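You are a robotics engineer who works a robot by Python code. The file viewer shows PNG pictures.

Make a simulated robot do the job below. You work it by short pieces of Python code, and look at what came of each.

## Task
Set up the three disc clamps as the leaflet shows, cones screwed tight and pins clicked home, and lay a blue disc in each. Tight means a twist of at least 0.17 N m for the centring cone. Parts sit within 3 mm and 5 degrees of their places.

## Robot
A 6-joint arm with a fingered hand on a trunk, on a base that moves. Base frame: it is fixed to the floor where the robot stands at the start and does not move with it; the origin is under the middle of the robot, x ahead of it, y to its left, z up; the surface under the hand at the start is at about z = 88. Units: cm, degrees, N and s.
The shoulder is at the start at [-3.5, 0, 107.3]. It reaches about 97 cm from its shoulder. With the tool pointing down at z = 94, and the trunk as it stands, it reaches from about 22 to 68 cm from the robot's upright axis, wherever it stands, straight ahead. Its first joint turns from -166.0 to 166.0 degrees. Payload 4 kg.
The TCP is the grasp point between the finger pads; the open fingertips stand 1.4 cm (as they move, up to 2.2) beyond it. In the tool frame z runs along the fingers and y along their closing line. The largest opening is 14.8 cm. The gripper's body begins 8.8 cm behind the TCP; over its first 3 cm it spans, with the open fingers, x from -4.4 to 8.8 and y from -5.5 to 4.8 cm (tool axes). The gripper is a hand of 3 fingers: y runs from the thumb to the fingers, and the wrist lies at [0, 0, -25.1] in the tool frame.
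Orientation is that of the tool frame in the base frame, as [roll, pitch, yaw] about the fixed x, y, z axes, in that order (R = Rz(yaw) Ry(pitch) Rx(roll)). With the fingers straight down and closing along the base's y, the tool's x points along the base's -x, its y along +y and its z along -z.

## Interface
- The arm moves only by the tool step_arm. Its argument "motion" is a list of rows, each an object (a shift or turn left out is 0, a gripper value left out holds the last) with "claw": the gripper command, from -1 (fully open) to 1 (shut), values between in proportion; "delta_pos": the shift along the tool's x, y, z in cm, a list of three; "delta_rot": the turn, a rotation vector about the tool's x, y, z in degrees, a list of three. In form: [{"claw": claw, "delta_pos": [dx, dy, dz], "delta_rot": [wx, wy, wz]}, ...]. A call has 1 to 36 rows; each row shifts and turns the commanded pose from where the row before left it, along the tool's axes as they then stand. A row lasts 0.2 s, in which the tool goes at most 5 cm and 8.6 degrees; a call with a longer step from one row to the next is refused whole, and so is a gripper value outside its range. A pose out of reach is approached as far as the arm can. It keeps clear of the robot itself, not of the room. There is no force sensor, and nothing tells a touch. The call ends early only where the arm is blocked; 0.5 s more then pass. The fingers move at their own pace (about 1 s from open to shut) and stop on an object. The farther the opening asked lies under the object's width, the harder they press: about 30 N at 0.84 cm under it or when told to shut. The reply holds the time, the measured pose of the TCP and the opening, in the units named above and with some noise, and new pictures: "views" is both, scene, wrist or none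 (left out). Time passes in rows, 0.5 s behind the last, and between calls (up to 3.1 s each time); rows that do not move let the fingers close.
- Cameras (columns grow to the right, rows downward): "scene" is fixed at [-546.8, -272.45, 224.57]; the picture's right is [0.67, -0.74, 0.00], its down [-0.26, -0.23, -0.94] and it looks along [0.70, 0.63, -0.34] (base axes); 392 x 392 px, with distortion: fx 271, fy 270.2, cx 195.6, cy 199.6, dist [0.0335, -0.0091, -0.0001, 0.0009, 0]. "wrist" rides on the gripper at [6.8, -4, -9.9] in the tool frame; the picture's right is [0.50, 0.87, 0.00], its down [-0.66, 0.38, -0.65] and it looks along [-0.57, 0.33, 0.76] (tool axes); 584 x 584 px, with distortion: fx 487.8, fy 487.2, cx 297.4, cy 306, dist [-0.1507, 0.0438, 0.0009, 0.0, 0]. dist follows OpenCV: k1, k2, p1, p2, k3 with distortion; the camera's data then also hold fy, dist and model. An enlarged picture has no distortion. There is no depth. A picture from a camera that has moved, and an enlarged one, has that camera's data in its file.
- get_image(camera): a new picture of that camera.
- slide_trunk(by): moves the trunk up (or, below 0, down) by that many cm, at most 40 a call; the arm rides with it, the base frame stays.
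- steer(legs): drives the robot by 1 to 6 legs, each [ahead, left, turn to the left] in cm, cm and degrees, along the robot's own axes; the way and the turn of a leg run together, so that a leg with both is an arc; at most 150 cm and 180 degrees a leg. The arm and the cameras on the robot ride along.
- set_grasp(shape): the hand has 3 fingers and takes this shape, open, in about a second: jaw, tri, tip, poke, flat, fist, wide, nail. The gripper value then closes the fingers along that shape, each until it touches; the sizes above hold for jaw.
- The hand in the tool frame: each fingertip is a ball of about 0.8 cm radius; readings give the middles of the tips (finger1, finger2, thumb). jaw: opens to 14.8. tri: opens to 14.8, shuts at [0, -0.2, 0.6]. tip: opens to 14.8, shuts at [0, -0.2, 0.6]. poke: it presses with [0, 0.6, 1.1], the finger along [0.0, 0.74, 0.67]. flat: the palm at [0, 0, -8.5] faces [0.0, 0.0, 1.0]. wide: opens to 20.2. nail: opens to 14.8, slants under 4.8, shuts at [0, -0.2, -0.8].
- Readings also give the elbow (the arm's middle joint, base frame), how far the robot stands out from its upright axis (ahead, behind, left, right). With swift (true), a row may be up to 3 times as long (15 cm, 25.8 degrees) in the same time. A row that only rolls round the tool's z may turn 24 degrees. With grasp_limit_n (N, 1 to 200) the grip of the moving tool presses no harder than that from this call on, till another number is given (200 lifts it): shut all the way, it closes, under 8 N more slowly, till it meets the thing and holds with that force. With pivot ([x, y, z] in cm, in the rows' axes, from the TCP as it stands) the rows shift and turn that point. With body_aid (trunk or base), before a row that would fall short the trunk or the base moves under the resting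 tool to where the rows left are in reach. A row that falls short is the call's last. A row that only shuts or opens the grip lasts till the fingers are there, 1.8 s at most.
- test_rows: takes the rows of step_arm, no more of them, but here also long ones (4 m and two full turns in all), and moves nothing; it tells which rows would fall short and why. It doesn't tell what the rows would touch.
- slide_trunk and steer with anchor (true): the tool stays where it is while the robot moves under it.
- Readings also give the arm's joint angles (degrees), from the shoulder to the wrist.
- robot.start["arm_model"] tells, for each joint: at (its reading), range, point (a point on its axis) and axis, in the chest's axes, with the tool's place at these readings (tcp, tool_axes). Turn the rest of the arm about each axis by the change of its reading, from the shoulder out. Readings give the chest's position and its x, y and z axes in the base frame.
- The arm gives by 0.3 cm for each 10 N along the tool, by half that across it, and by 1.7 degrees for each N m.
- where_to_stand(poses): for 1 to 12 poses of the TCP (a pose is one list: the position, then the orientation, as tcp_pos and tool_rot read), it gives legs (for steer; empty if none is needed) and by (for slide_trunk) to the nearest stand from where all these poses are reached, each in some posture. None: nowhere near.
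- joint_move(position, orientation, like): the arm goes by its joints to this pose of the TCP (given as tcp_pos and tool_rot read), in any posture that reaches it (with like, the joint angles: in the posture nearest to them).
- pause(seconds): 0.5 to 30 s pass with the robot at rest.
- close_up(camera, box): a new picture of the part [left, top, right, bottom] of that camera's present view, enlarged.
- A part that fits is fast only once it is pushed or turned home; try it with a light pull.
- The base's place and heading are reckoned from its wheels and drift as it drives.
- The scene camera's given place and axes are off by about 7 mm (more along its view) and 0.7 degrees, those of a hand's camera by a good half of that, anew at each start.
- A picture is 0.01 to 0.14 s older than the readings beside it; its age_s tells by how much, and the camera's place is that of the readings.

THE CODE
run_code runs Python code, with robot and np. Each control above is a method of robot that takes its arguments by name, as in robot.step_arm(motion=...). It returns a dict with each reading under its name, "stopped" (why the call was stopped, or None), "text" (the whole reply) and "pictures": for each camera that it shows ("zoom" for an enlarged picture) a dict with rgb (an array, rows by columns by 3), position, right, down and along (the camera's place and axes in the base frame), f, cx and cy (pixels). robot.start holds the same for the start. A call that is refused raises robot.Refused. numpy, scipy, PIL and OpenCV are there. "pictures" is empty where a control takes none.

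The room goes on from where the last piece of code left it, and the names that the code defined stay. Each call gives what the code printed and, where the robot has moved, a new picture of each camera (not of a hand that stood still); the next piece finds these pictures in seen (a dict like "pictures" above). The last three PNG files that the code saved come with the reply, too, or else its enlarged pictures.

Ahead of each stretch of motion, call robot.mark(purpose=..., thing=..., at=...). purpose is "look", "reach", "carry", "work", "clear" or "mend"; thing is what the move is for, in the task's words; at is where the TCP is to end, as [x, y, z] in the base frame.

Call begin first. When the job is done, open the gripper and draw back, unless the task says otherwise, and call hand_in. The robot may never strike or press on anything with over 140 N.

Request:
begin()

```text
The code runs in /workdir/runs/start0.
clock: 0.0
tcp_pos: [33.04, -10.39, 122.24]
tool_rot: [179.9, 0.0, 180.0]
opening: 14.83
shape: jaw
fingertips: [[7.08, 4.13, 0.61], [-7.15, 4.01, 0.63], [0.01, -8.18, 0.56]]
joint angles: [19.6, -10.2, 0.0, 93.1, 3.2, 87.9, -109.4]
elbow: [0.16, 1.04, 144.82]
trunk travel left (down, up): [-22.5, 9.2]
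robot x, y, heading: [-0.26, -0.13, -0.0]
stands out: [41.2, 30.2, 35.5, 26.0]
chest position: [-6.48, 0.0, 107.63]
chest axes: [[0.9857, 0.0, -0.1686], [0.0, 1.0, 0.0], [0.1686, 0.0, 0.9857]]
at 0 s; pictures: scene, wrist
```

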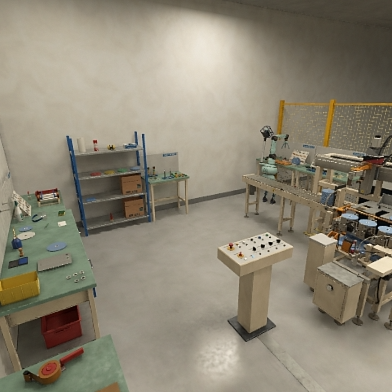

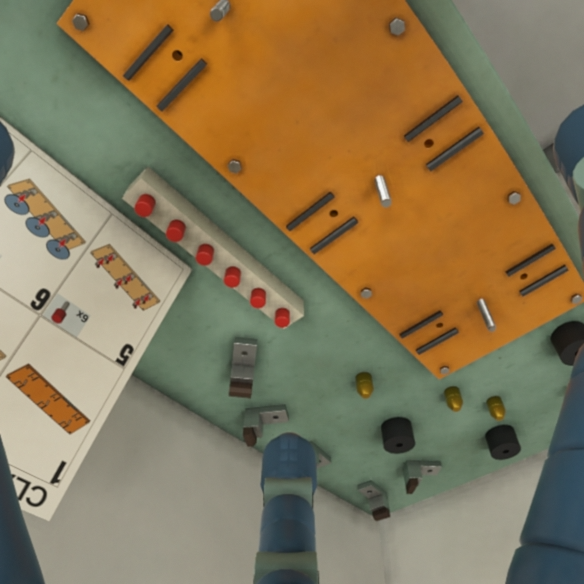

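```python
import json
print({k:(v if k not in('pictures',) else None) for k,v in robot.start.items()})
for k,p in robot.start['pictures'].items():
    print(k,{a:b for a,b in p.items() if a!='rgb'})
r=robot.close_up(camera='scene',box=[240,110,330,200])
r=robot.close_up(camera='wrist',box=[0,120,200,320])
r=robot.close_up(camera='wrist',box=[0,320,200,520])
```

```text
{'stopped': None, 'text': 'clock: 0.0\ntcp_pos: [33.04, -10.39, 122.24]\ntool_rot: [179.9, 0.0, 180.0]\nopening: 14.83\nshape: jaw\nfingertips: [[7.08, 4.13, 0.61], [-7.15, 4.01, 0.63], [0.01, -8.18, 0.56]]\njoint angles: [19.6, -10.2, 0.0, 93.1, 3.2, 87.9, -109.4]\nelbow: [0.16, 1.04, 144.82]\ntrunk travel left (down, up): [-22.5, 9.2]\nrobot x, y, heading: [-0.26, -0.13, -0.0]\nstands out: [41.2, 30.2, 35.5, 26.0]\nchest position: [-6.48, 0.0, 107.63]\nchest axes: [[0.9857, 0.0, -0.1686], [0.0, 1.0, 0.0], [0.1686, 0.0, 0.9857]]', 'clock': 0.0, 'tcp_pos': [33.04, -10.39, 122.24], 'tool_rot': [179.9, 0.0, 180.0], 'opening': 14.83, 'shape': 'jaw', 'fingertips': [[7.08, 4.13, 0.61], [-7.15, 4.01, 0.63], [0.01, -8.18, 0.56]], 'joint angles': [19.6, -10.2, 0.0, 93.1, 3.2, 87.9, -109.4], 'elbow': [0.16, 1.04, 144.82], 'trunk travel left (down, up)': [-22.5, 9.2], 'robot x, y, heading': [-0.26, -0.13, -0.0], 'stands out': [41.2, 30.2, 35.5, 26.0], 'chest position': [-6.48, 0.0, 107.63], 'chest axes': [[0.9857, 0.0, -0.1686], [0.0, 1.0, 0.0], [0.1686, 0.0, 0.9857]], 'pictures': None, 'arm_model': {'at': [19.55, -10.17, 0.0, 93.1, 3.24, 87.89, -109.4], 'range': [[-164.0, 164.0], [-84.0, 118.0], [0.0, 0.0], [2.0, 147.0], [-164.0, 164.0], [-115.0, 115.0], [-172.0, 172.0]], 'point': [[3.0, 0.0, -16.75], [3.0, 0.0, 0.0], [1.13, 0.66, 11.06], [0.3, 0.96, 37.52], [10.2, -2.56, 42.66], [32.18, -10.36, 45.55], [33.36, -10.36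, 38.65]], 'axis': [[0.0, 0.0, -1.0], [0.3347, 0.9423, 0.0], [0.0, 0.0, 0.0], [0.3347, 0.9423, 0.0], [0.9352, -0.3321, 0.1231], [0.3276, 0.9432, 0.0561], [0.169, -0.0001, -0.9856]], 'slides': [False, False, False, False, False, False, False], 'tcp': [36.41, -10.36, 20.84], 'tool_axes': [[-0.9856, 0.0001, -0.169], [0.0001, 1.0, -0.0001], [0.169, -0.0001, -0.9856]]}}
scene {'position': array([-546.8 , -272.45,  224.57]), 'right': array([ 0.671 , -0.7415,  0.    ]), 'down': array([-0.2552, -0.2309, -0.9389]), 'along': array([ 0.6962,  0.63  , -0.3441]), 'f': 271.0, 'cx': 195.6, 'cy': 199.6, 'fy': 270.2, 'dist': array([ 0.0335, -0.0091, -0.0001,  0.0009,  0.    ]), 'model': 'radial', 'age_s': 0.112}
wrist {'position': array([ 26.29, -14.29, 132.05]), 'right': array([-4.992e-01,  8.665e-01,  5.000e-04]), 'down': array([0.6552, 0.377 , 0.6547]), 'along': array([ 0.5671,  0.3272, -0.7559]), 'f': 487.8, 'cx': 297.4, 'cy': 306.0, 'fy': 487.2, 'dist': array([-0.1507,  0.0438,  0.0009,  0.    ,  0.    ]), 'model': 'radial', 'age_s': 0.11}
at 0 s; pictures: 002_zoom.png, 003_zoom.png, 004_zoom.png
```

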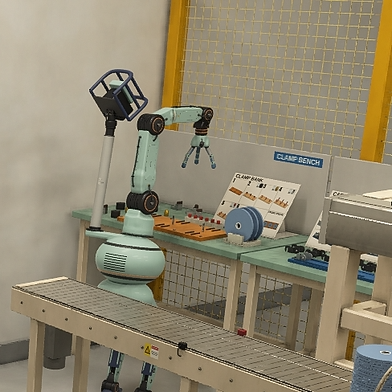

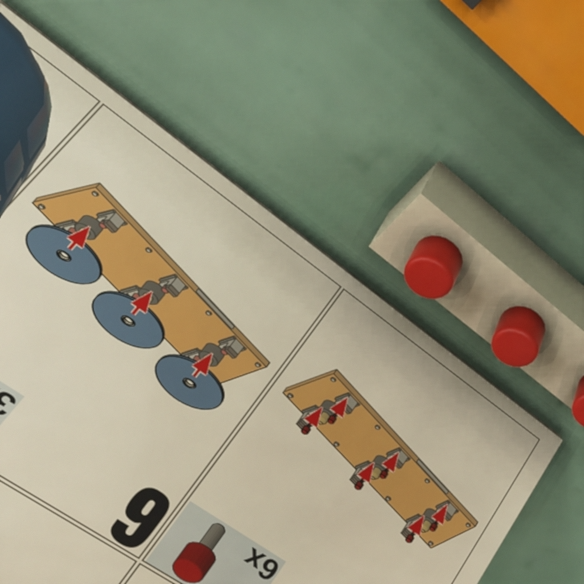

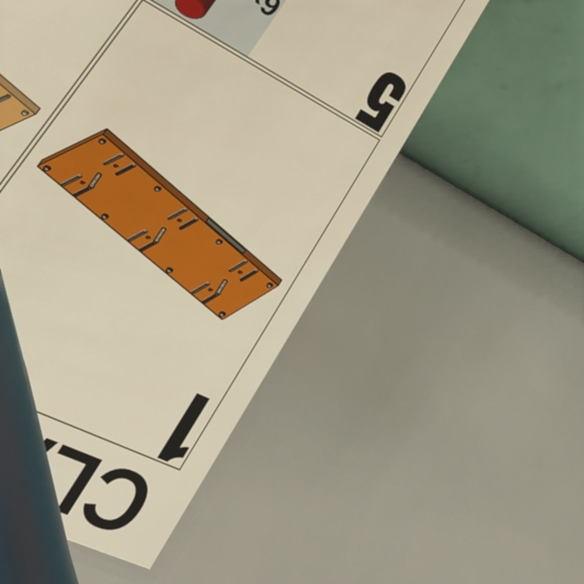

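```python
from PIL import Image
import cv2
def save(name,img,scale=1):
    im=Image.fromarray(np.asarray(img).astype(np.uint8))
    if scale!=1: im=im.resize((int(im.width*scale),int(im.height*scale)),Image.LANCZOS)
    im.save(name)
r=robot.close_up(camera='scene',box=[260,135,325,200])
z=r['pictures']['zoom']; print({a:b for a,b in z.items() if a!='rgb'}, z['rgb'].shape)
save('a.png',z['rgb'],2.5)
r=robot.close_up(camera='scene',box=[285,143,312,170])
z=r['pictures']['zoom']
save('b.png',z['rgb'],2.5)
```

```text
{'position': array([-546.8 , -272.45,  224.57]), 'right': array([ 0.671 , -0.7415,  0.    ]), 'down': array([-0.2552, -0.2309, -0.9389]), 'along': array([ 0.6962,  0.63  , -0.3441]), 'f': 1636.0, 'cx': -384.9, 'cy': 389.4, 'age_s': 0.112} (392, 392, 3)
at 0 s; pictures: a.png, b.png
```

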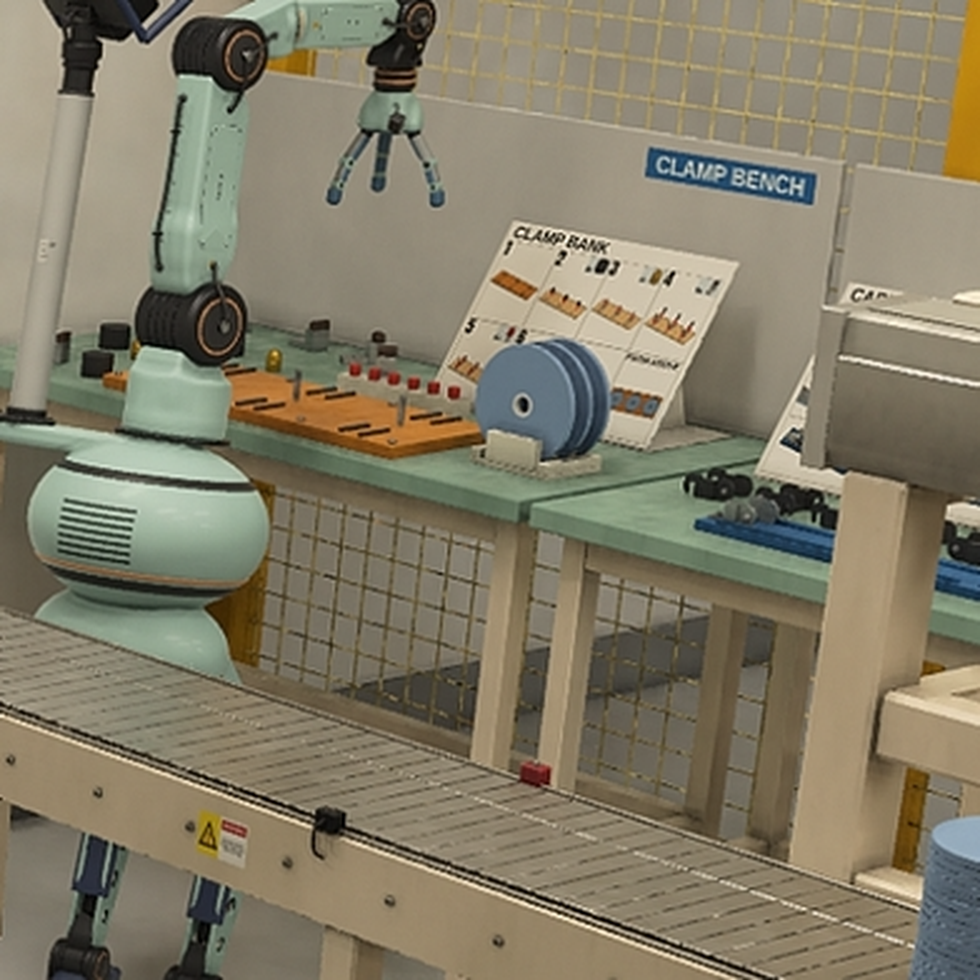

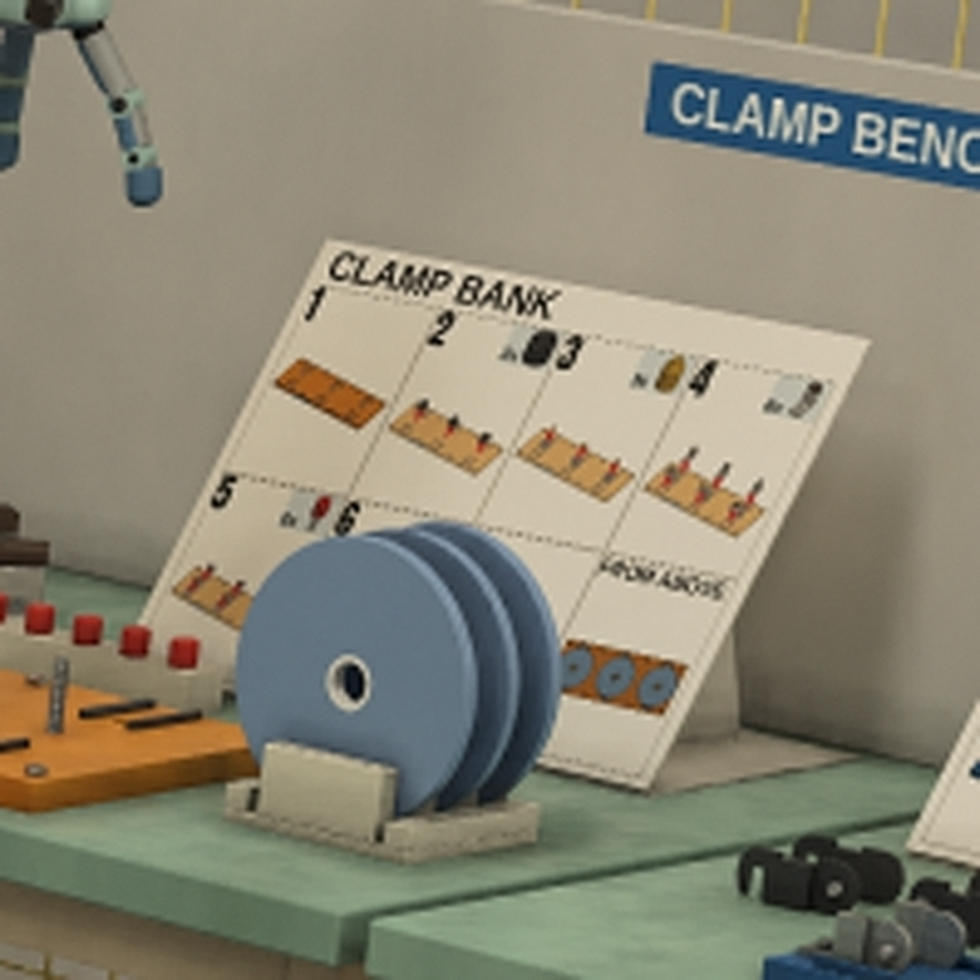

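```python
from scipy.spatial.transform import Rotation as Rot
def ray(p,u,v):
    f=p['f']; fy=p.get('fy',f)
    if 'dist' in p and p['dist'] is not None:
        K=np.array([[f,0,p['cx']],[0,fy,p['cy']],[0,0,1]])
        xy=cv2.undistortPointsIter(np.array([[[u,v]]],float),K,np.array(p['dist'],float),None,None,(3,100,1e-9))[0,0]
    else: xy=np.array([(u-p['cx'])/f,(v-p['cy'])/fy])
    d=xy[0]*np.array(p['right'])+xy[1]*np.array(p['down'])+np.array(p['along'])
    return d/np.linalg.norm(d)
def onz(p,u,v,z):
    d=ray(p,u,v); o=np.array(p['position']); return o+d*(z-o[2])/d[2]
def proj(p,X):
    X=np.atleast_2d(np.array(X,float))-np.array(p['position'])
    x=X@p['right']/(X@p['along']); y=X@p['down']/(X@p['along'])
    if 'dist' in p and p['dist'] is not None:
        k1,k2,p1,p2,k3=p['dist']; r2=x*x+y*y; s=1+k1*r2+k2*r2*r2+k3*r2**3
        x,y=x*s+2*p1*x*y+p2*(r2+2*x*x), y*s+p1*(r2+2*y*y)+2*p2*x*y
    return np.c_[p['f']*x+p['cx'],p.get('fy',p['f'])*y+p['cy']]
def ortho(p,z,x0,x1,y0,y1,s=15,grid=5):
    # picture: up=+x, left=+y
    H=int((x1-x0)*s);W=int((y1-y0)*s)
    xs=x1-(np.arange(H)+.5)/s; ys=y1-(np.arange(W)+.5)/s
    X,Y=np.meshgrid(xs,ys,indexing='ij')
    P=np.c_[X.ravel(),Y.ravel(),np.full(X.size,z)]
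    uv=proj(p,P).astype(np.float32)
    D=P-p['position']; a=D@p['along']; bad=(a<0.5*np.linalg.norm(D,axis=1))
    uv[bad]=-10
    im=cv2.remap(np.ascontiguousarray(p['rgb']),uv[:,0].reshape(H,W),uv[:,1].reshape(H,W),cv2.INTER_CUBIC)
    if grid:
        for x in np.arange(np.ceil(x0/grid)*grid,x1,grid):
            r=int((x1-x)*s); cv2.line(im,(0,r),(12,r),(255,255,255),1); cv2.putText(im,'%g'%x,(14,r+4),0,0.4,(255,255,255),1)
            for y in np.arange(np.ceil(y0/grid)*grid,y1,grid):
                cv2.circle(im,(int((y1-y)*s),r),1,(0,255,255),-1)
        for y in np.arange(np.ceil(y0/grid)*grid,y1,grid):
            c=int((y1-y)*s); cv2.line(im,(c,0),(c,12),(255,255,255),1); cv2.putText(im,'%g'%y,(c-8,24),0,0.4,(255,255,255),1)
    return im
W0=robot.start['pictures']['wrist']; S0=robot.start['pictures']['scene']
save('a.png',ortho(W0,88,15,85,-40,55,s=11))
Z={}
for n,b in dict(a=[200,320,340,460],b=[330,350,530,550],c=[384,150,584,350],d=[100,0,260,160],e=[270,150,430,310],f=[110,160,310,360],g=[464,280,584,400]).items():
    Z[n]=robot.close_up(camera='wrist',box=b)['pictures']['zoom']
save('b.png',Z['a']['rgb'],1.5);save('c.png',Z['b']['rgb'],1.5)
```

```text
at 0 s; pictures: a.png, b.png, c.png
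```

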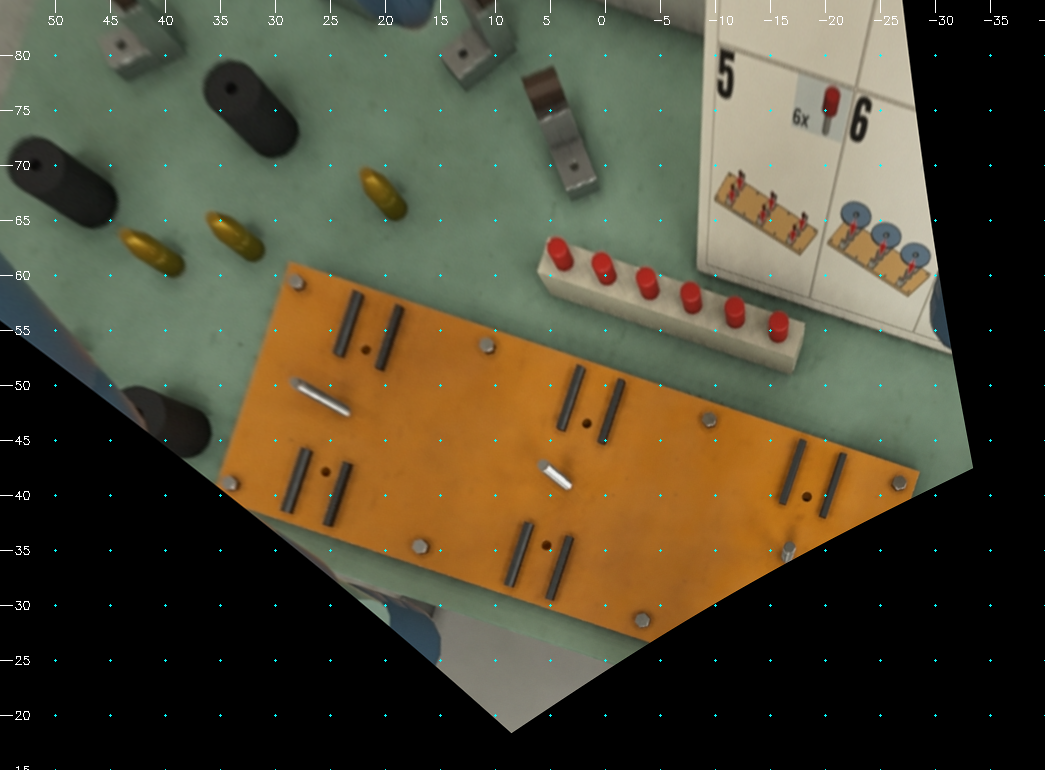

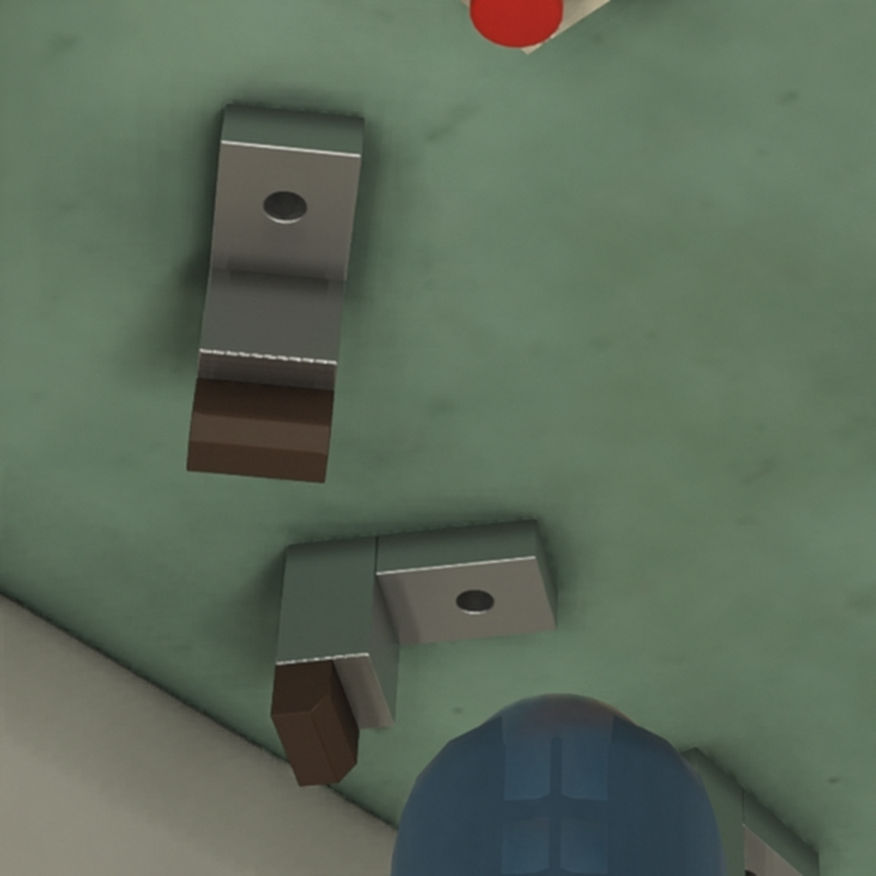

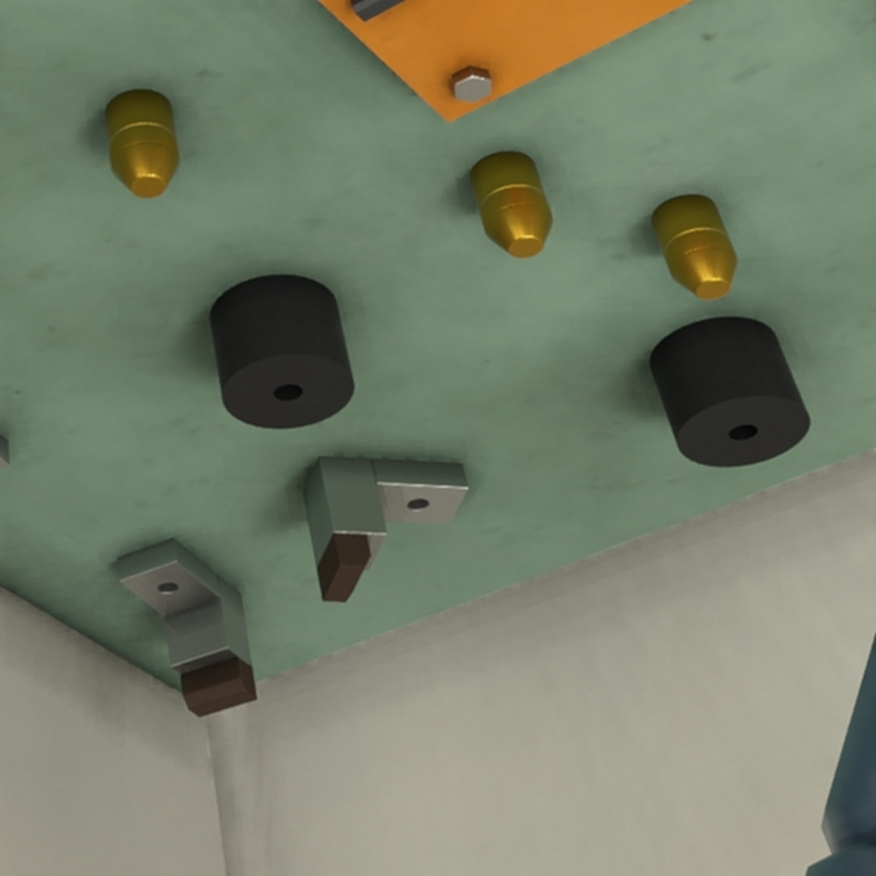

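```python
save('a.png',Z['e']['rgb'],1.5);save('b.png',Z['f']['rgb'],1.5)
z1=robot.close_up(camera='wrist',box=[80,230,175,325])['pictures']['zoom']
z2=robot.close_up(camera='wrist',box=[0,172,95,267])['pictures']['zoom']
a=Image.fromarray(z1['rgb']).rotate(150,Image.BICUBIC).resize((876,876),Image.LANCZOS); b=Image.fromarray(z2['rgb']).rotate(150,Image.BICUBIC).resize((876,876),Image.LANCZOS)
save('c.png',np.hstack([np.array(a),np.array(b)]))
```

```text
at 0 s; pictures: a.png, b.png, c.png
```

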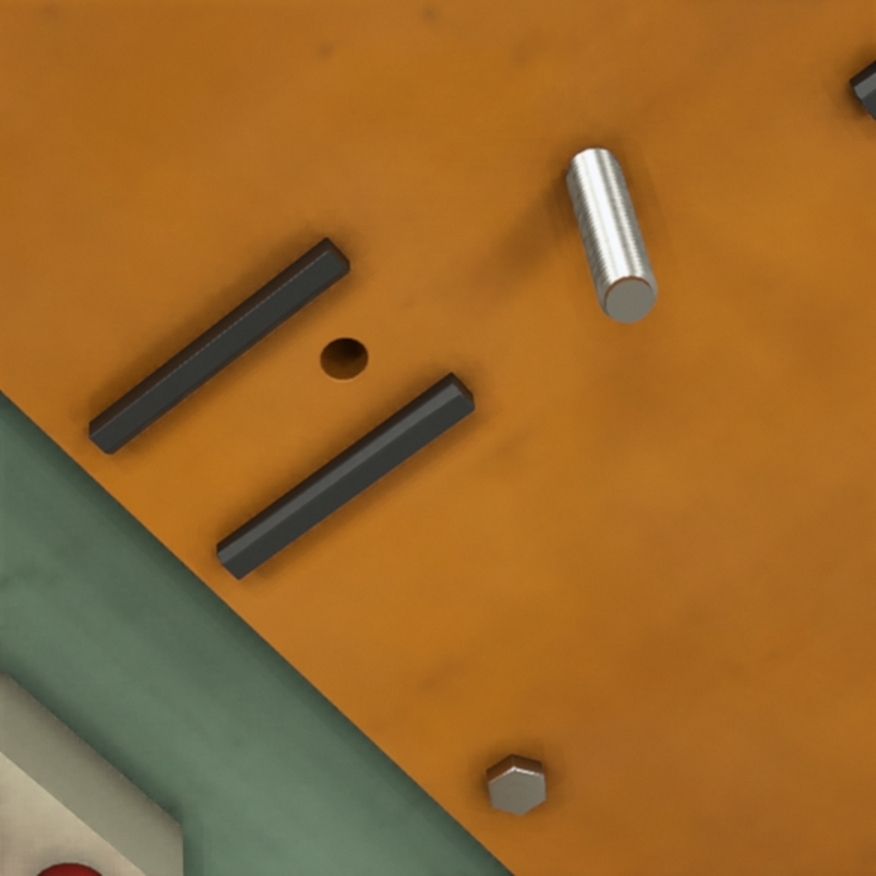

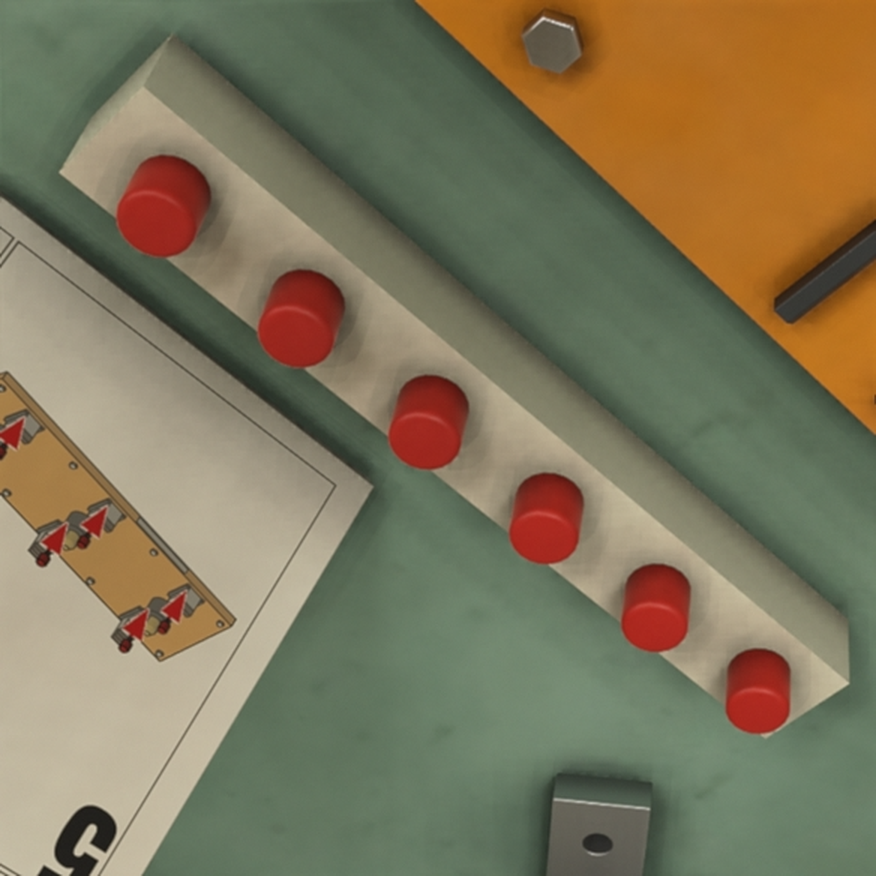

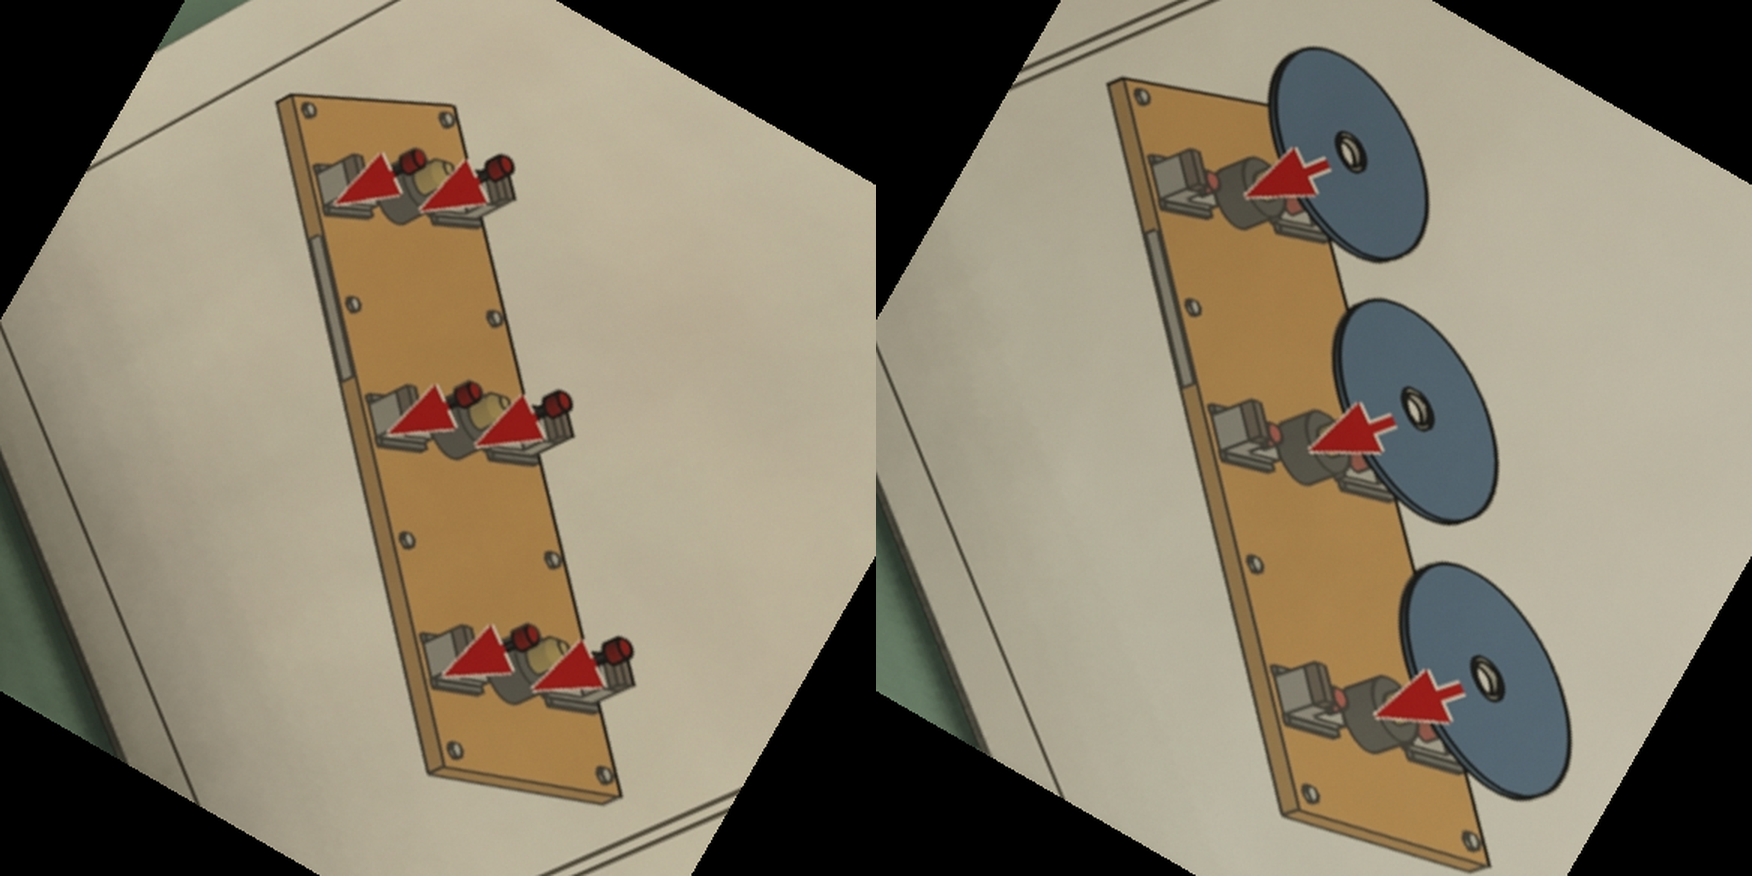

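```python
r=robot.close_up(camera='scene',box=[250,140,290,180]); save('a.png',r['pictures']['zoom']['rgb'],2.5)
r=robot.close_up(camera='scene',box=[225,110,345,230]); save('b.png',r['pictures']['zoom']['rgb'],2.5)
save('c.png',Z['c']['rgb'],1.5)
```

```text
at 0 s; pictures: a.png, b.png, c.png
```

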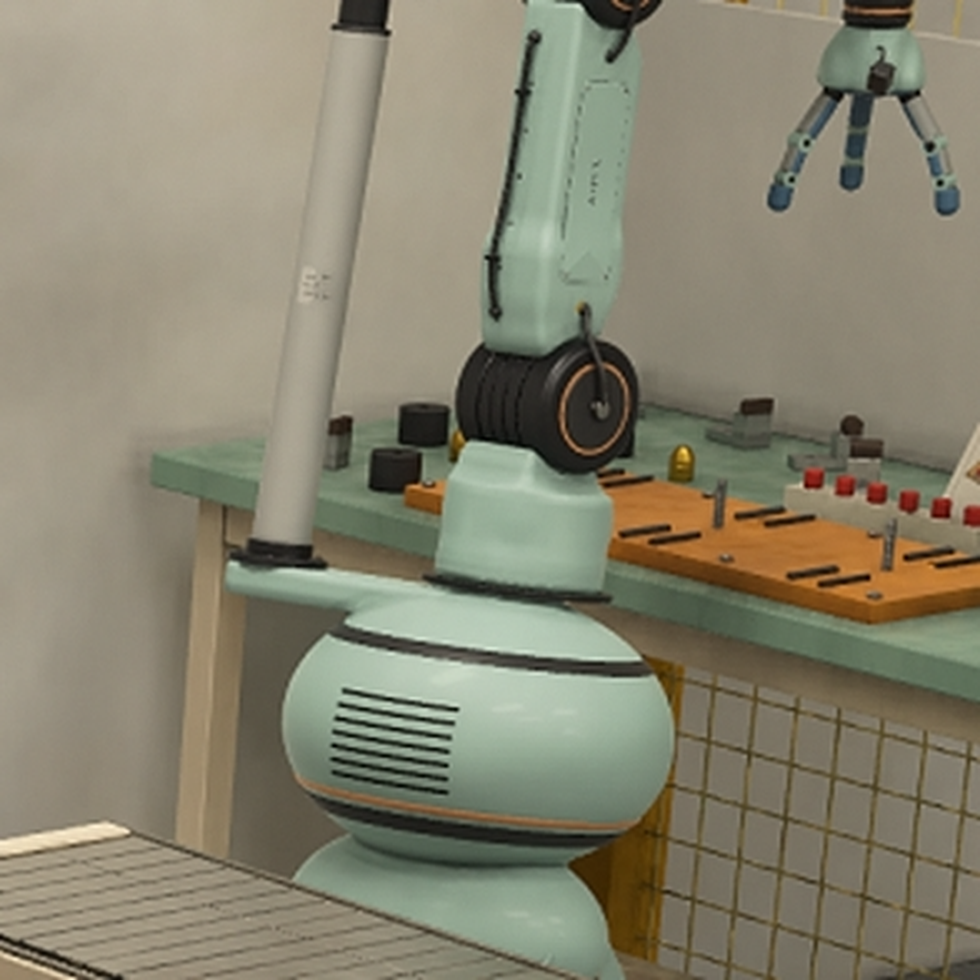

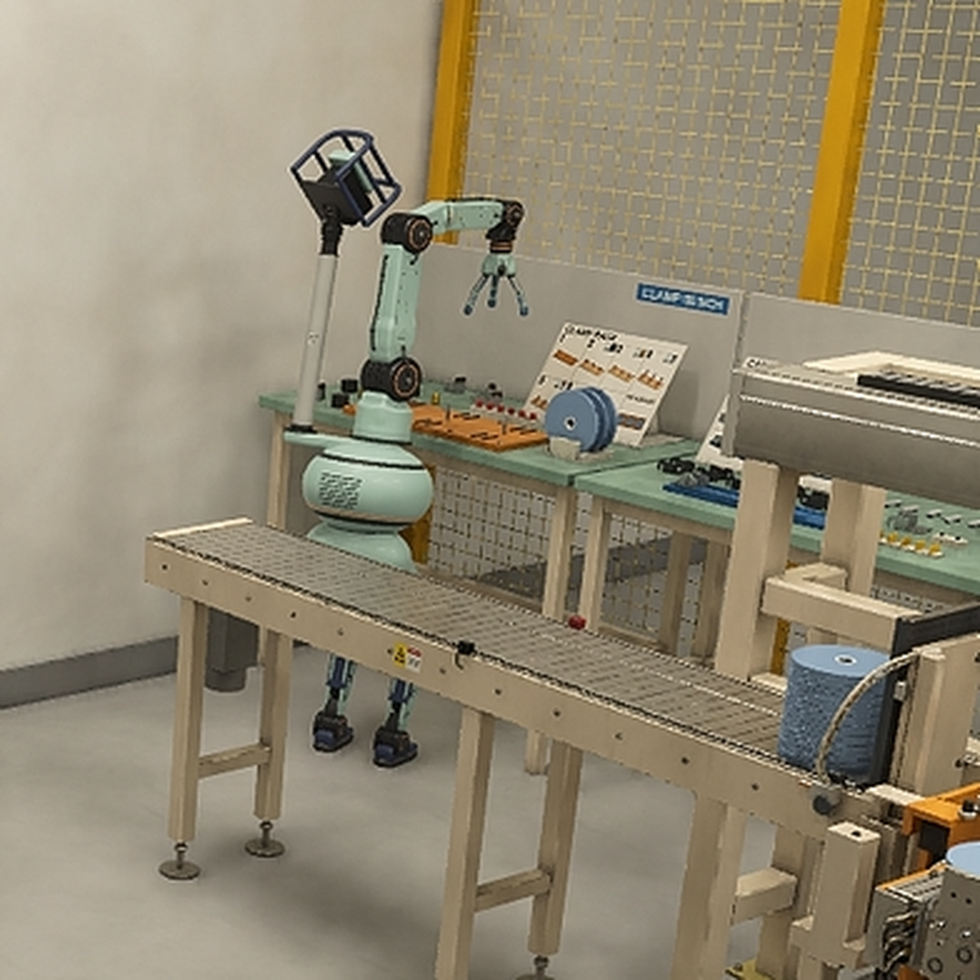

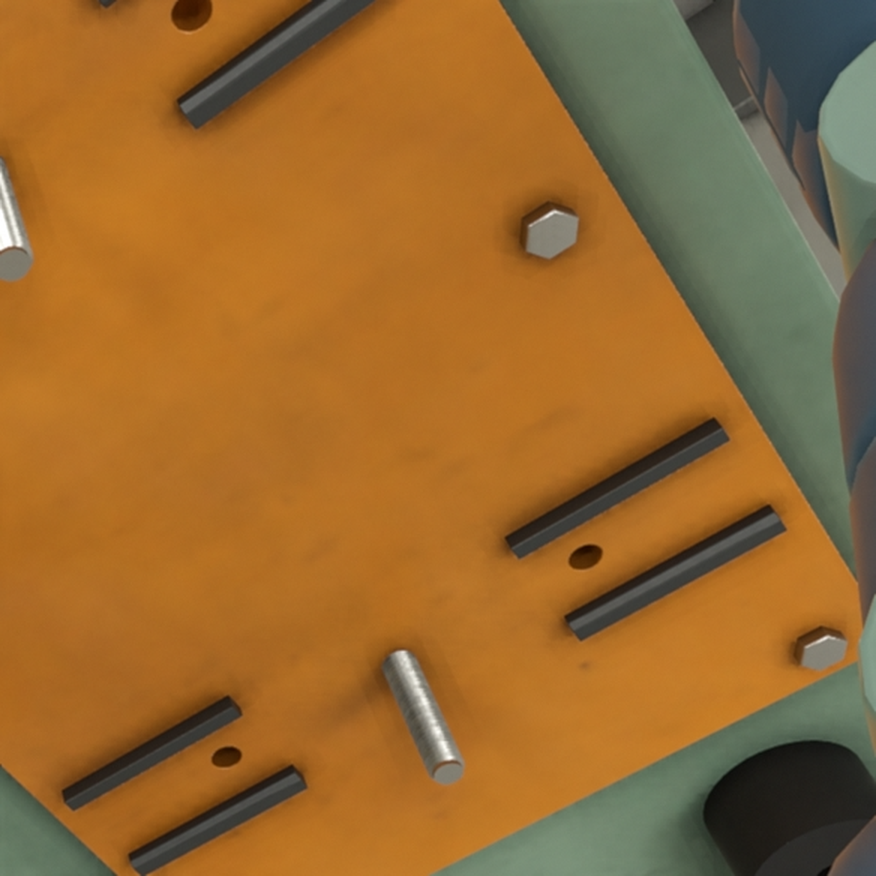

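```python
th=np.radians(-18.2); U=np.array([np.cos(th),np.sin(th),0]); V=np.array([-np.sin(th),np.cos(th),0])
def uv(X): return np.round([X@U,X@V,X[2]],1)
zt=86.3
for n,(u,v,z) in dict(jawA=(244,353,zt+1),jawB=(276,416,zt+1),jawD=(426,465,zt+1),jawE=(368,484,zt+1),sp1=(396,439,zt+4),sp2=(500,449,zt+4),c1=(364,379,zt+1),c2=(453,394,zt+1),c3=(494,403,zt+1),corner=(388,512,zt),st2=(379,179,88),st1=(482,302,88),pin1=(146,207,zt+4.5),pin6=(283,319,zt+4.5)).items():
    X=onz(W0,u,v,z); print(n,X.round(1),uv(X))
print(uv(onz(W0,455,0,zt)),uv(onz(W0,545,145,zt)))
def P(u,v,z): return (u*U+v*V+np.array([0,0,z])).tolist()
for poses in ([P(72,72,90)+[180,0,90]],[P(72,72,90)+[180,0,90],P(45,-5,91)+[180,0,90],P(30,15,91)+[180,0,90]],[P(60,52,90)+[180,0,90],P(49,66,90)+[180,0,90],P(38,-5,93)+[180,0,90]]):
    print(robot.where_to_stand(poses=poses)['text'])
```

```text
jawA [70.6  3.1 87.3] [66.1 24.9 87.3]
jawB [80.7 13.3 87.3] [72.5 37.9 87.3]
jawD [80.6 43.1 87.3] [63.1 66.1 87.3]
jawE [90.9 37.9 87.3] [74.5 64.4 87.3]
sp1 [73.3 30.1 90.3] [60.2 51.5 90.3]
sp2 [67.7 47.  90.3] [49.6 65.8 90.3]
c1 [67.  20.  87.3] [57.4 39.9 87.3]
c2 [63.3 33.5 87.3] [49.7 51.6 87.3]
c3 [61.9 40.8 87.3] [46.  58.  87.3]
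corner [100.   49.7  86.3] [79.4 78.4 86.3]
st2 [40.9  3.5 88. ] [37.8 16.1 88. ]
st1 [47.6 23.8 88. ] [37.8 37.5 88. ]
pin1 [ 53.5 -15.5  90.8] [55.7  2.  90.8]
pin6 [59.8  3.1 90.8] [55.8 21.6 90.8]
[23.1  7.5 86.3] [22.9 24.8 86.3]
legs: [[30.0, 37.5, 0.0]]
by: -10.0
legs: [[30.0, 30.0, 0.0]]
by: -10.0
legs: [[22.5, 22.5, 0.0]]
by: 0.0
at 0 s; pictures: scene, wrist
```

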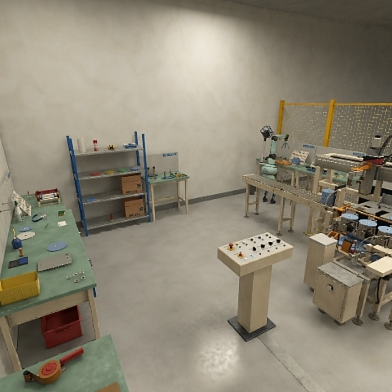

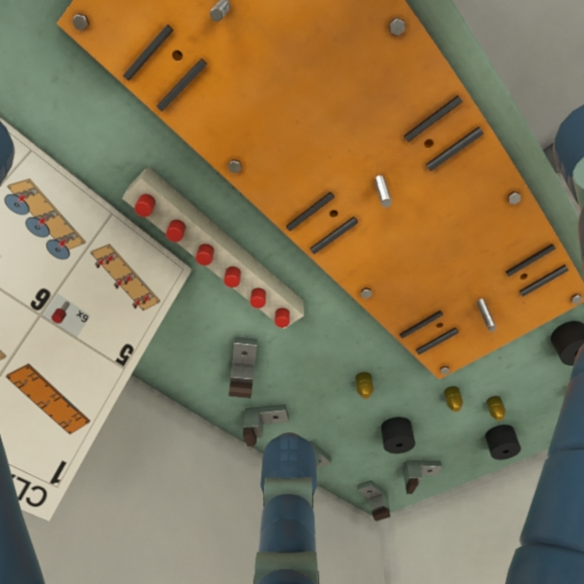

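```python
def Rm(rpy): return Rot.from_euler('xyz',rpy,degrees=True).as_matrix()
def rpy(R): return Rot.from_matrix(R).as_euler('xyz',degrees=True)
def row(p0,R0,p1,R1):
    return dict(delta_pos=(R0.T@(np.array(p1)-np.array(p0))).tolist(),delta_rot=np.degrees(Rot.from_matrix(R0.T@R1).as_rotvec()).tolist())
p0=np.array(robot.start['tcp_pos']);R0=Rm(robot.start['tool_rot'])
for x in (66,68,70,72,75,78,82):
    r=robot.test_rows(motion=[row(p0,R0,[x,0,91],Rm([180,0,90]))]); print(x,r['text'])
for x in (18,22,26):
    r=robot.test_rows(motion=[row(p0,R0,[x,0,91],Rm([180,0,90]))]); print(x,r['text'])
print(r.keys())
zs=robot.close_up(camera='scene',box=[245,150,305,210])['pictures']['zoom']
im=zs['rgb'].copy(); im=cv2.resize(im,None,fx=2.5,fy=2.5,interpolation=cv2.INTER_CUBIC)
for X in ([0,0,0],[0,0,40],[0,0,70],[0,0,86],[-3.5,0,107.3],[20,0,0],[0,20,0],[0,-20,0],P(23,-40,86.3),P(23,0,86.3),P(23,78,86.3),[33.04,-10.39,122.24]):
    q=(proj(zs,X)[0]+.5)*2.5; cv2.circle(im,(int(q[0]),int(q[1])),4,(255,0,0),-1)
save('a.png',im)
```

```text
66 every row is in reach
fingertips at the last pose, as now bent (base frame): [[70.0, 7.1, 90.3], [70.0, -7.1, 90.3], [57.7, 0.0, 90.3]]
68 every row is in reach
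fingertips at the last pose, as now bent (base frame): [[72.0, 7.1, 90.3], [72.0, -7.1, 90.3], [59.7, 0.0, 90.3]]
70 would fall short: row 1 (row 1: the arm is stretched; short by 2.3 cm and 4.0 degrees; the last pose is in reach with the trunk moved by 5.0 cm; with body_aid the robot looks for a place from which the rows are in reach)
fingertips at the last pose, as now bent (base frame): [[74.0, 7.1, 90.3], [74.0, -7.1, 90.3], [61.7, 0.0, 90.3]]
72 would fall short: row 1 (row 1: the arm is stretched; short by 5.2 cm and 9.0 degrees; no clear posture reaches the last pose from here; it does with the base 10.0 cm ahead and 0.0 to the left; it does with the tool turned by [21.0, -21.0, 0.0] degrees about the base axes; with body_aid the robot looks for a place from which the rows are in reach)
fingertips at the last pose, as now bent (base frame): [[76.0, 7.1, 90.3], [76.0, -7.1, 90.3], [63.7, 0.0, 90.3]]
75 would fall short: row 1 (row 1: the arm is stretched; short by 9.2 cm and 15.0 degrees; no clear posture reaches the last pose from here; it does with the base 20.0 cm ahead and 0.0 to the left; it does with the tool turned by [0.0, -30.0, 0.0] degrees about the base axes; with body_aid the robot looks for a place from which the rows are in reach)
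fingertips at the last pose, as now bent (base frame): [[79.0, 7.1, 90.3], [79.0, -7.1, 90.3], [66.7, 0.0, 90.3]]
78 would fall short: row 1 (row 1: the arm is stretched; short by 13.3 cm and 21.0 degrees; no clear posture reaches the last pose from here; it does with the base 20.0 cm ahead and 0.0 to the left; with body_aid the robot looks for a place from which the rows are in reach)
fingertips at the last pose, as now bent (base frame): [[82.0, 7.1, 90.3], [82.0, -7.1, 90.4], [69.7, 0.0, 90.3]]
82 would fall short: row 1 (row 1: the arm is stretched; short by 18.5 cm and 29.0 degrees; no clear posture reaches the last pose from here; it does with the base 20.0 cm ahead and 0.0 to the left; with body_aid the robot looks for a place from which the rows are in reach)
fingertips at the last pose, as now bent (base frame): [[86.0, 7.1, 90.3], [86.0, -7.1, 90.4], [73.7, 0.0, 90.3]]
18 would fall short: row 1 (row 1: joint 3 at its end (1 is at the shoulder); short by 6.4 cm and 16.0 degrees; the last pose is in reach with the trunk moved by -10.0 cm; with body_aid the robot looks for a place from which the rows are in reach)
fingertips at the last pose, as now bent (base frame): [[22.0, 7.1, 90.3], [22.0, -7.1, 90.3], [9.7, 0.0, 90.3]]
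22 would fall short: row 1 (row 1: joint 3 at its end (1 is at the shoulder); short by 1.6 cm and 4.0 degrees; the last pose is in reach with the trunk moved by -5.0 cm; with body_aid the robot looks for a place from which the rows are in reach)
fingertips at the last pose, as now bent (base frame): [[26.0, 7.1, 90.3], [26.0, -7.1, 90.3], [13.7, 0.0, 90.3]]
26 every row is in reach
fingertips at the last pose, as now bent (base frame): [[30.0, 7.1, 90.3], [30.0, -7.1, 90.3], [17.7, 0.0, 90.3]]
dict_keys(['stopped', 'text', 'every row is in reach', 'fingertips at the last pose, as now bent (base frame)', 'pictures'])
at 0 s; pictures: scene, wrist, a.png
```

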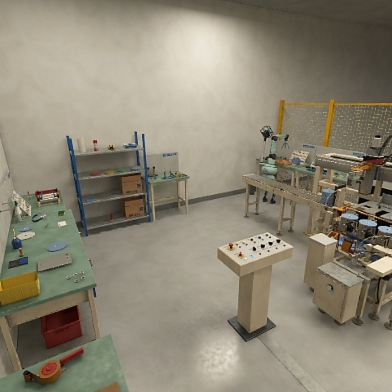

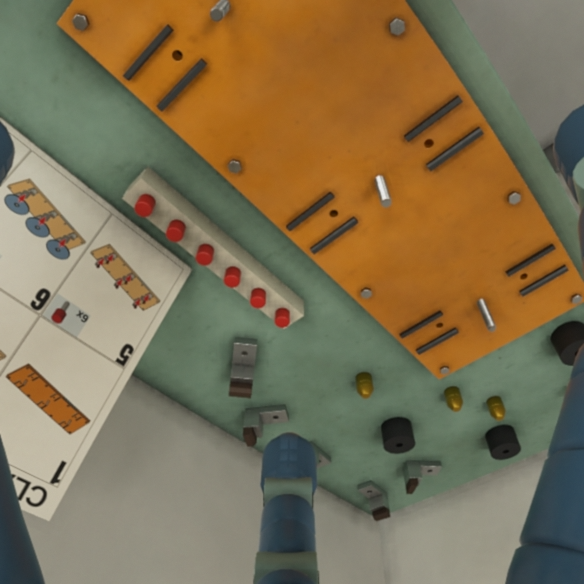

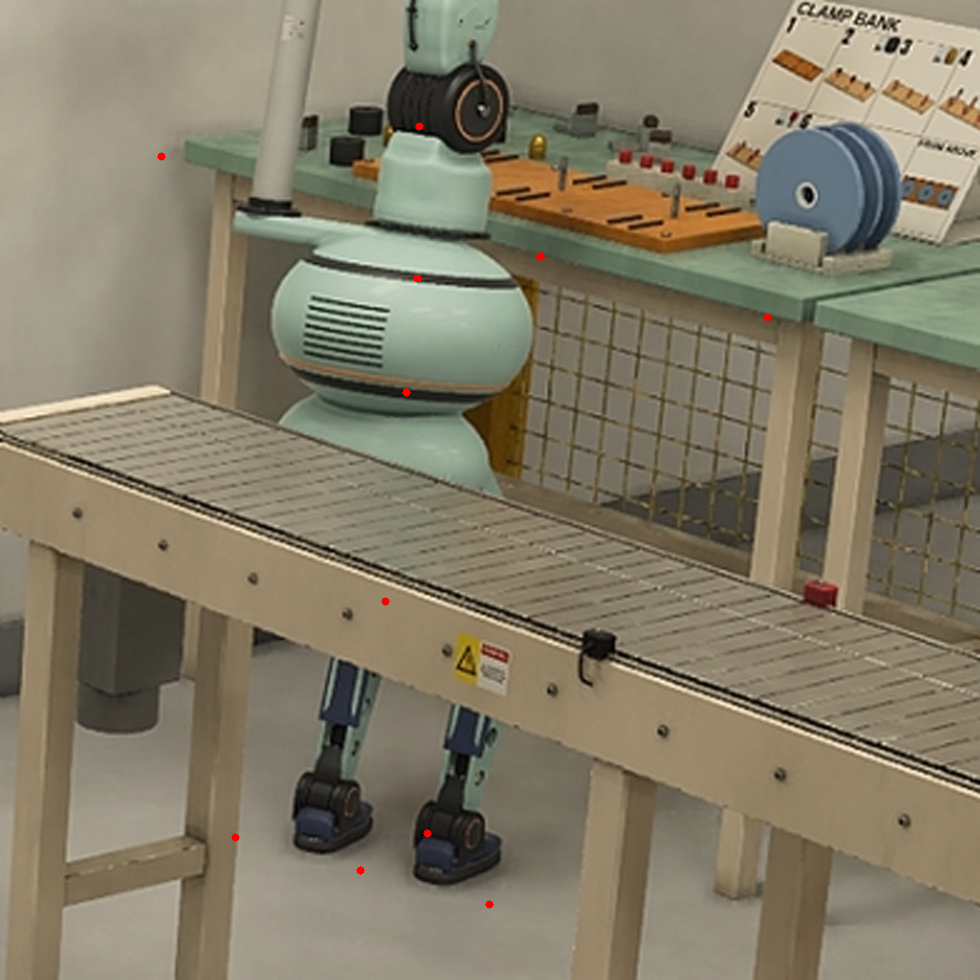

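```python
zA=robot.close_up(camera='scene',box=[260,135,325,200])['pictures']['zoom']
zB=robot.close_up(camera='scene',box=[225,110,345,230])['pictures']['zoom']
def px(q,s=2.5): return (np.array(q)+.5)/s-.5
tips=[p0+R0@np.array(t) for t in robot.start['fingertips']]
pts=[(tips[0],(333,196)),(tips[1],(437,198)),(tips[2],(378,184)),(onz(W0,379,179,88),(297,398)),(np.array([34.2,-16.7,88]),(402,424))]
from scipy.optimize import least_squares
def rotcam(p,w):
    q=dict(p);R=Rot.from_rotvec(w).as_matrix()
    for k in('right','down','along'): q[k]=R@p[k]
    return q
for X,q in pts: print(X.round(1),(proj(zA,X)[0]-px(q)).round(1))
s=least_squares(lambda w:np.r_[np.concatenate([proj(rotcam(zA,w),X)[0]-px(q) for X,q in pts]),w*100],np.zeros(3)); wS=s.x; print(np.degrees(wS),s.fun.round(1))
zAc=rotcam(zA,wS);zBc=rotcam(zB,wS)
for q in [(0,708),(90,688),(178,668)]: print('wall',uv(onz(zBc,*px(q),0)))
for q in [(259,395),(576,477),(695,441)]: print('table',uv(onz(zBc,*px(q),86.3)))
for q in [(325,748),(390,765)]: print('feet',(onz(zBc,*px(q),0)).round(1))
for q in [(473,461),(541,478),(601,469),(652,449)]: print('rack',uv(onz(zAc,*px(q),86.3)))
for q in [(62,361),(97,373)]: print('jawF,sp3',uv(onz(zAc,*px(q),86.3)))
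```

```text
[ 26.   -6.3 121.6] [-9.7  9.6]
[ 40.2  -6.4 121.6] [-33.7   4.1]
[ 33.  -18.6 121.7] [12.6 15.7]
[40.9  3.5 88. ] [-10.6   8.5]
[ 34.2 -16.7  88. ] [-10.7   8.9]
[0.01051402 0.35656382 0.26853708] [  0.6   0.2 -23.3  -5.4  23.1   6.2  -0.3  -0.6  -0.3  -0.3   0.    0.6
   0.5]
wall [-68.4  80.2   0. ]
wall [-34.   81.3  -0. ]
wall [ 1.5 82.7  0. ]
table [19.5 74.7 86.3]
table [ 20.8 -45.4  86.3]
table [ 81.1 -33.   86.3]
feet [-5.5  8.3 -0. ]
feet [ -5.4 -11.8   0. ]
rack [ 33.8 -22.8  86.3]
rack [ 34.  -35.1  86.3]
rack [ 45.8 -35.6  86.3]
rack [ 62.3 -30.6  86.3]
jawF,sp3 [31.  60.3 86.3]
jawF,sp3 [29.5 50.5 86.3]
at 0 s; pictures: 034_zoom.png, 035_zoom.png
```

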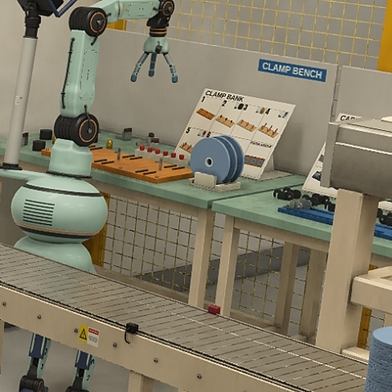

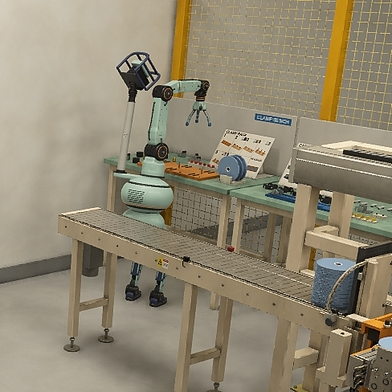

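```python
def zh(p,q,X):
    # height at which ray q passes over the point X
    d=ray(p,*q);o=p['position'];t=((X[:2]-o[:2])@d[:2])/(d[:2]@d[:2]);return (o+t*d)[2]
za=Z['a']; f=lambda q:px(q,1.5)
b1=onz(za,*f((288,546)),zt);b2=onz(za,*f((377,537)),zt);b3=onz(za,*f((537,520)),zt)
print('L',np.linalg.norm(b3-b1),'upright',np.linalg.norm(b2-b1))
hb=zh(za,f((535,557)),b3);hu=zh(za,f((369,654)),b2);print('base h',hb-zt,'upr h',hu-zt,zh(za,f((277,662)),b1)-zt)
t3=onz(za,*f((535,557)),hb);t4=onz(za,*f((556,628)),hb);print('w',np.linalg.norm(t4-t3))
e=(b3-b1)/np.linalg.norm(b3-b1);n=np.array([e[1],-e[0],0])
print('hole',(onz(za,*f((475,601)),hb)-b1)@e,(onz(za,*f((475,601)),hb)-b1)@n, np.linalg.norm(onz(za,*f((456,603)),hb)-onz(za,*f((494,599)),hb)))
def onplane(p,q,X,n):
    d=ray(p,*q);o=p['position'];return o+d*((X-o)@n)/(d@n)
for q in [(276,664),(333,659),(325,696),(312,711),(283,714),(271,713)]:
    X=onplane(za,f(q),b1,n);print('pad',round((X-b1)@e,2),round(X[2]-zt,2))
zb=Z['b']
def circ(p,q1,q2,z): a=onz(p,*f(q1),z);b=onz(p,*f(q2),z);return (a+b)/2,np.linalg.norm(a-b)
c,d=circ(zb,(210,318),(336,302),zt);print('spacer',c,d,zh(zb,f((288,392)),c)-zt)
c,d=circ(zb,(105,112),(172,106),zt);print('cone',c,d,zh(zb,f((148,186)),c)-zt,zh(zb,f((143,148)),c)-zt)
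ze=Z['e']
c,d=circ(ze,(567,178),(617,164),88);print('stud',c,d,zh(ze,f((630,300)),c)-88)
c2,d=circ(ze,(320,361),(368,356),88);print('hole',c2,d,np.linalg.norm(c2-c))
for q in [(327,238),(350,262),(90,432),(108,454),(453,374),(475,400),(217,552),(239,579)]: print(uv(onz(ze,*f(q),88.3)-c))
zf=Z['f']
c,d=circ(zf,(117,215),(199,215),90.5);print('pin',c,d)
```

```text
L 6.294457200922146 upright 2.2605709408280563
base h 1.1158083527399327 upr h 3.4431899938947055 3.4158821010421434
w 2.9261626042613638
hole 4.481966103864133 1.4919568610721499 0.9591938834865594
pad -0.01 3.47
pad 1.39 3.49
pad 1.27 4.52
pad 0.99 4.9
pad 0.29 4.9
pad -0.01 4.84
spacer [74.70027121 31.88781731 86.3       ] 4.931273768967633 3.6903992218822452
cone [67.48851307 20.39846827 86.3       ] 2.3615457004219618 3.4202171184917205 1.763237504861209
stud [40.97445174  3.53293633 88.        ] 0.9252651276218322 4.795351081942158
hole [46.5116904   1.71161002 88.        ] 0.9255925293992905 5.8290858254185745
[ 4.4 -2.3  0.3]
[ 4.4 -1.7  0.3]
[10.5 -2.2  0.3]
[10.5 -1.6  0.3]
[4.4 1.5 0.3]
[4.4 2.3 0.3]
[10.5  1.6  0.3]
[10.6  2.4  0.3]
pin [ 53.88568099 -15.68730852  90.5       ] 1.8526090558509727
at 0 s; pictures: none, as the robot has not moved
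```

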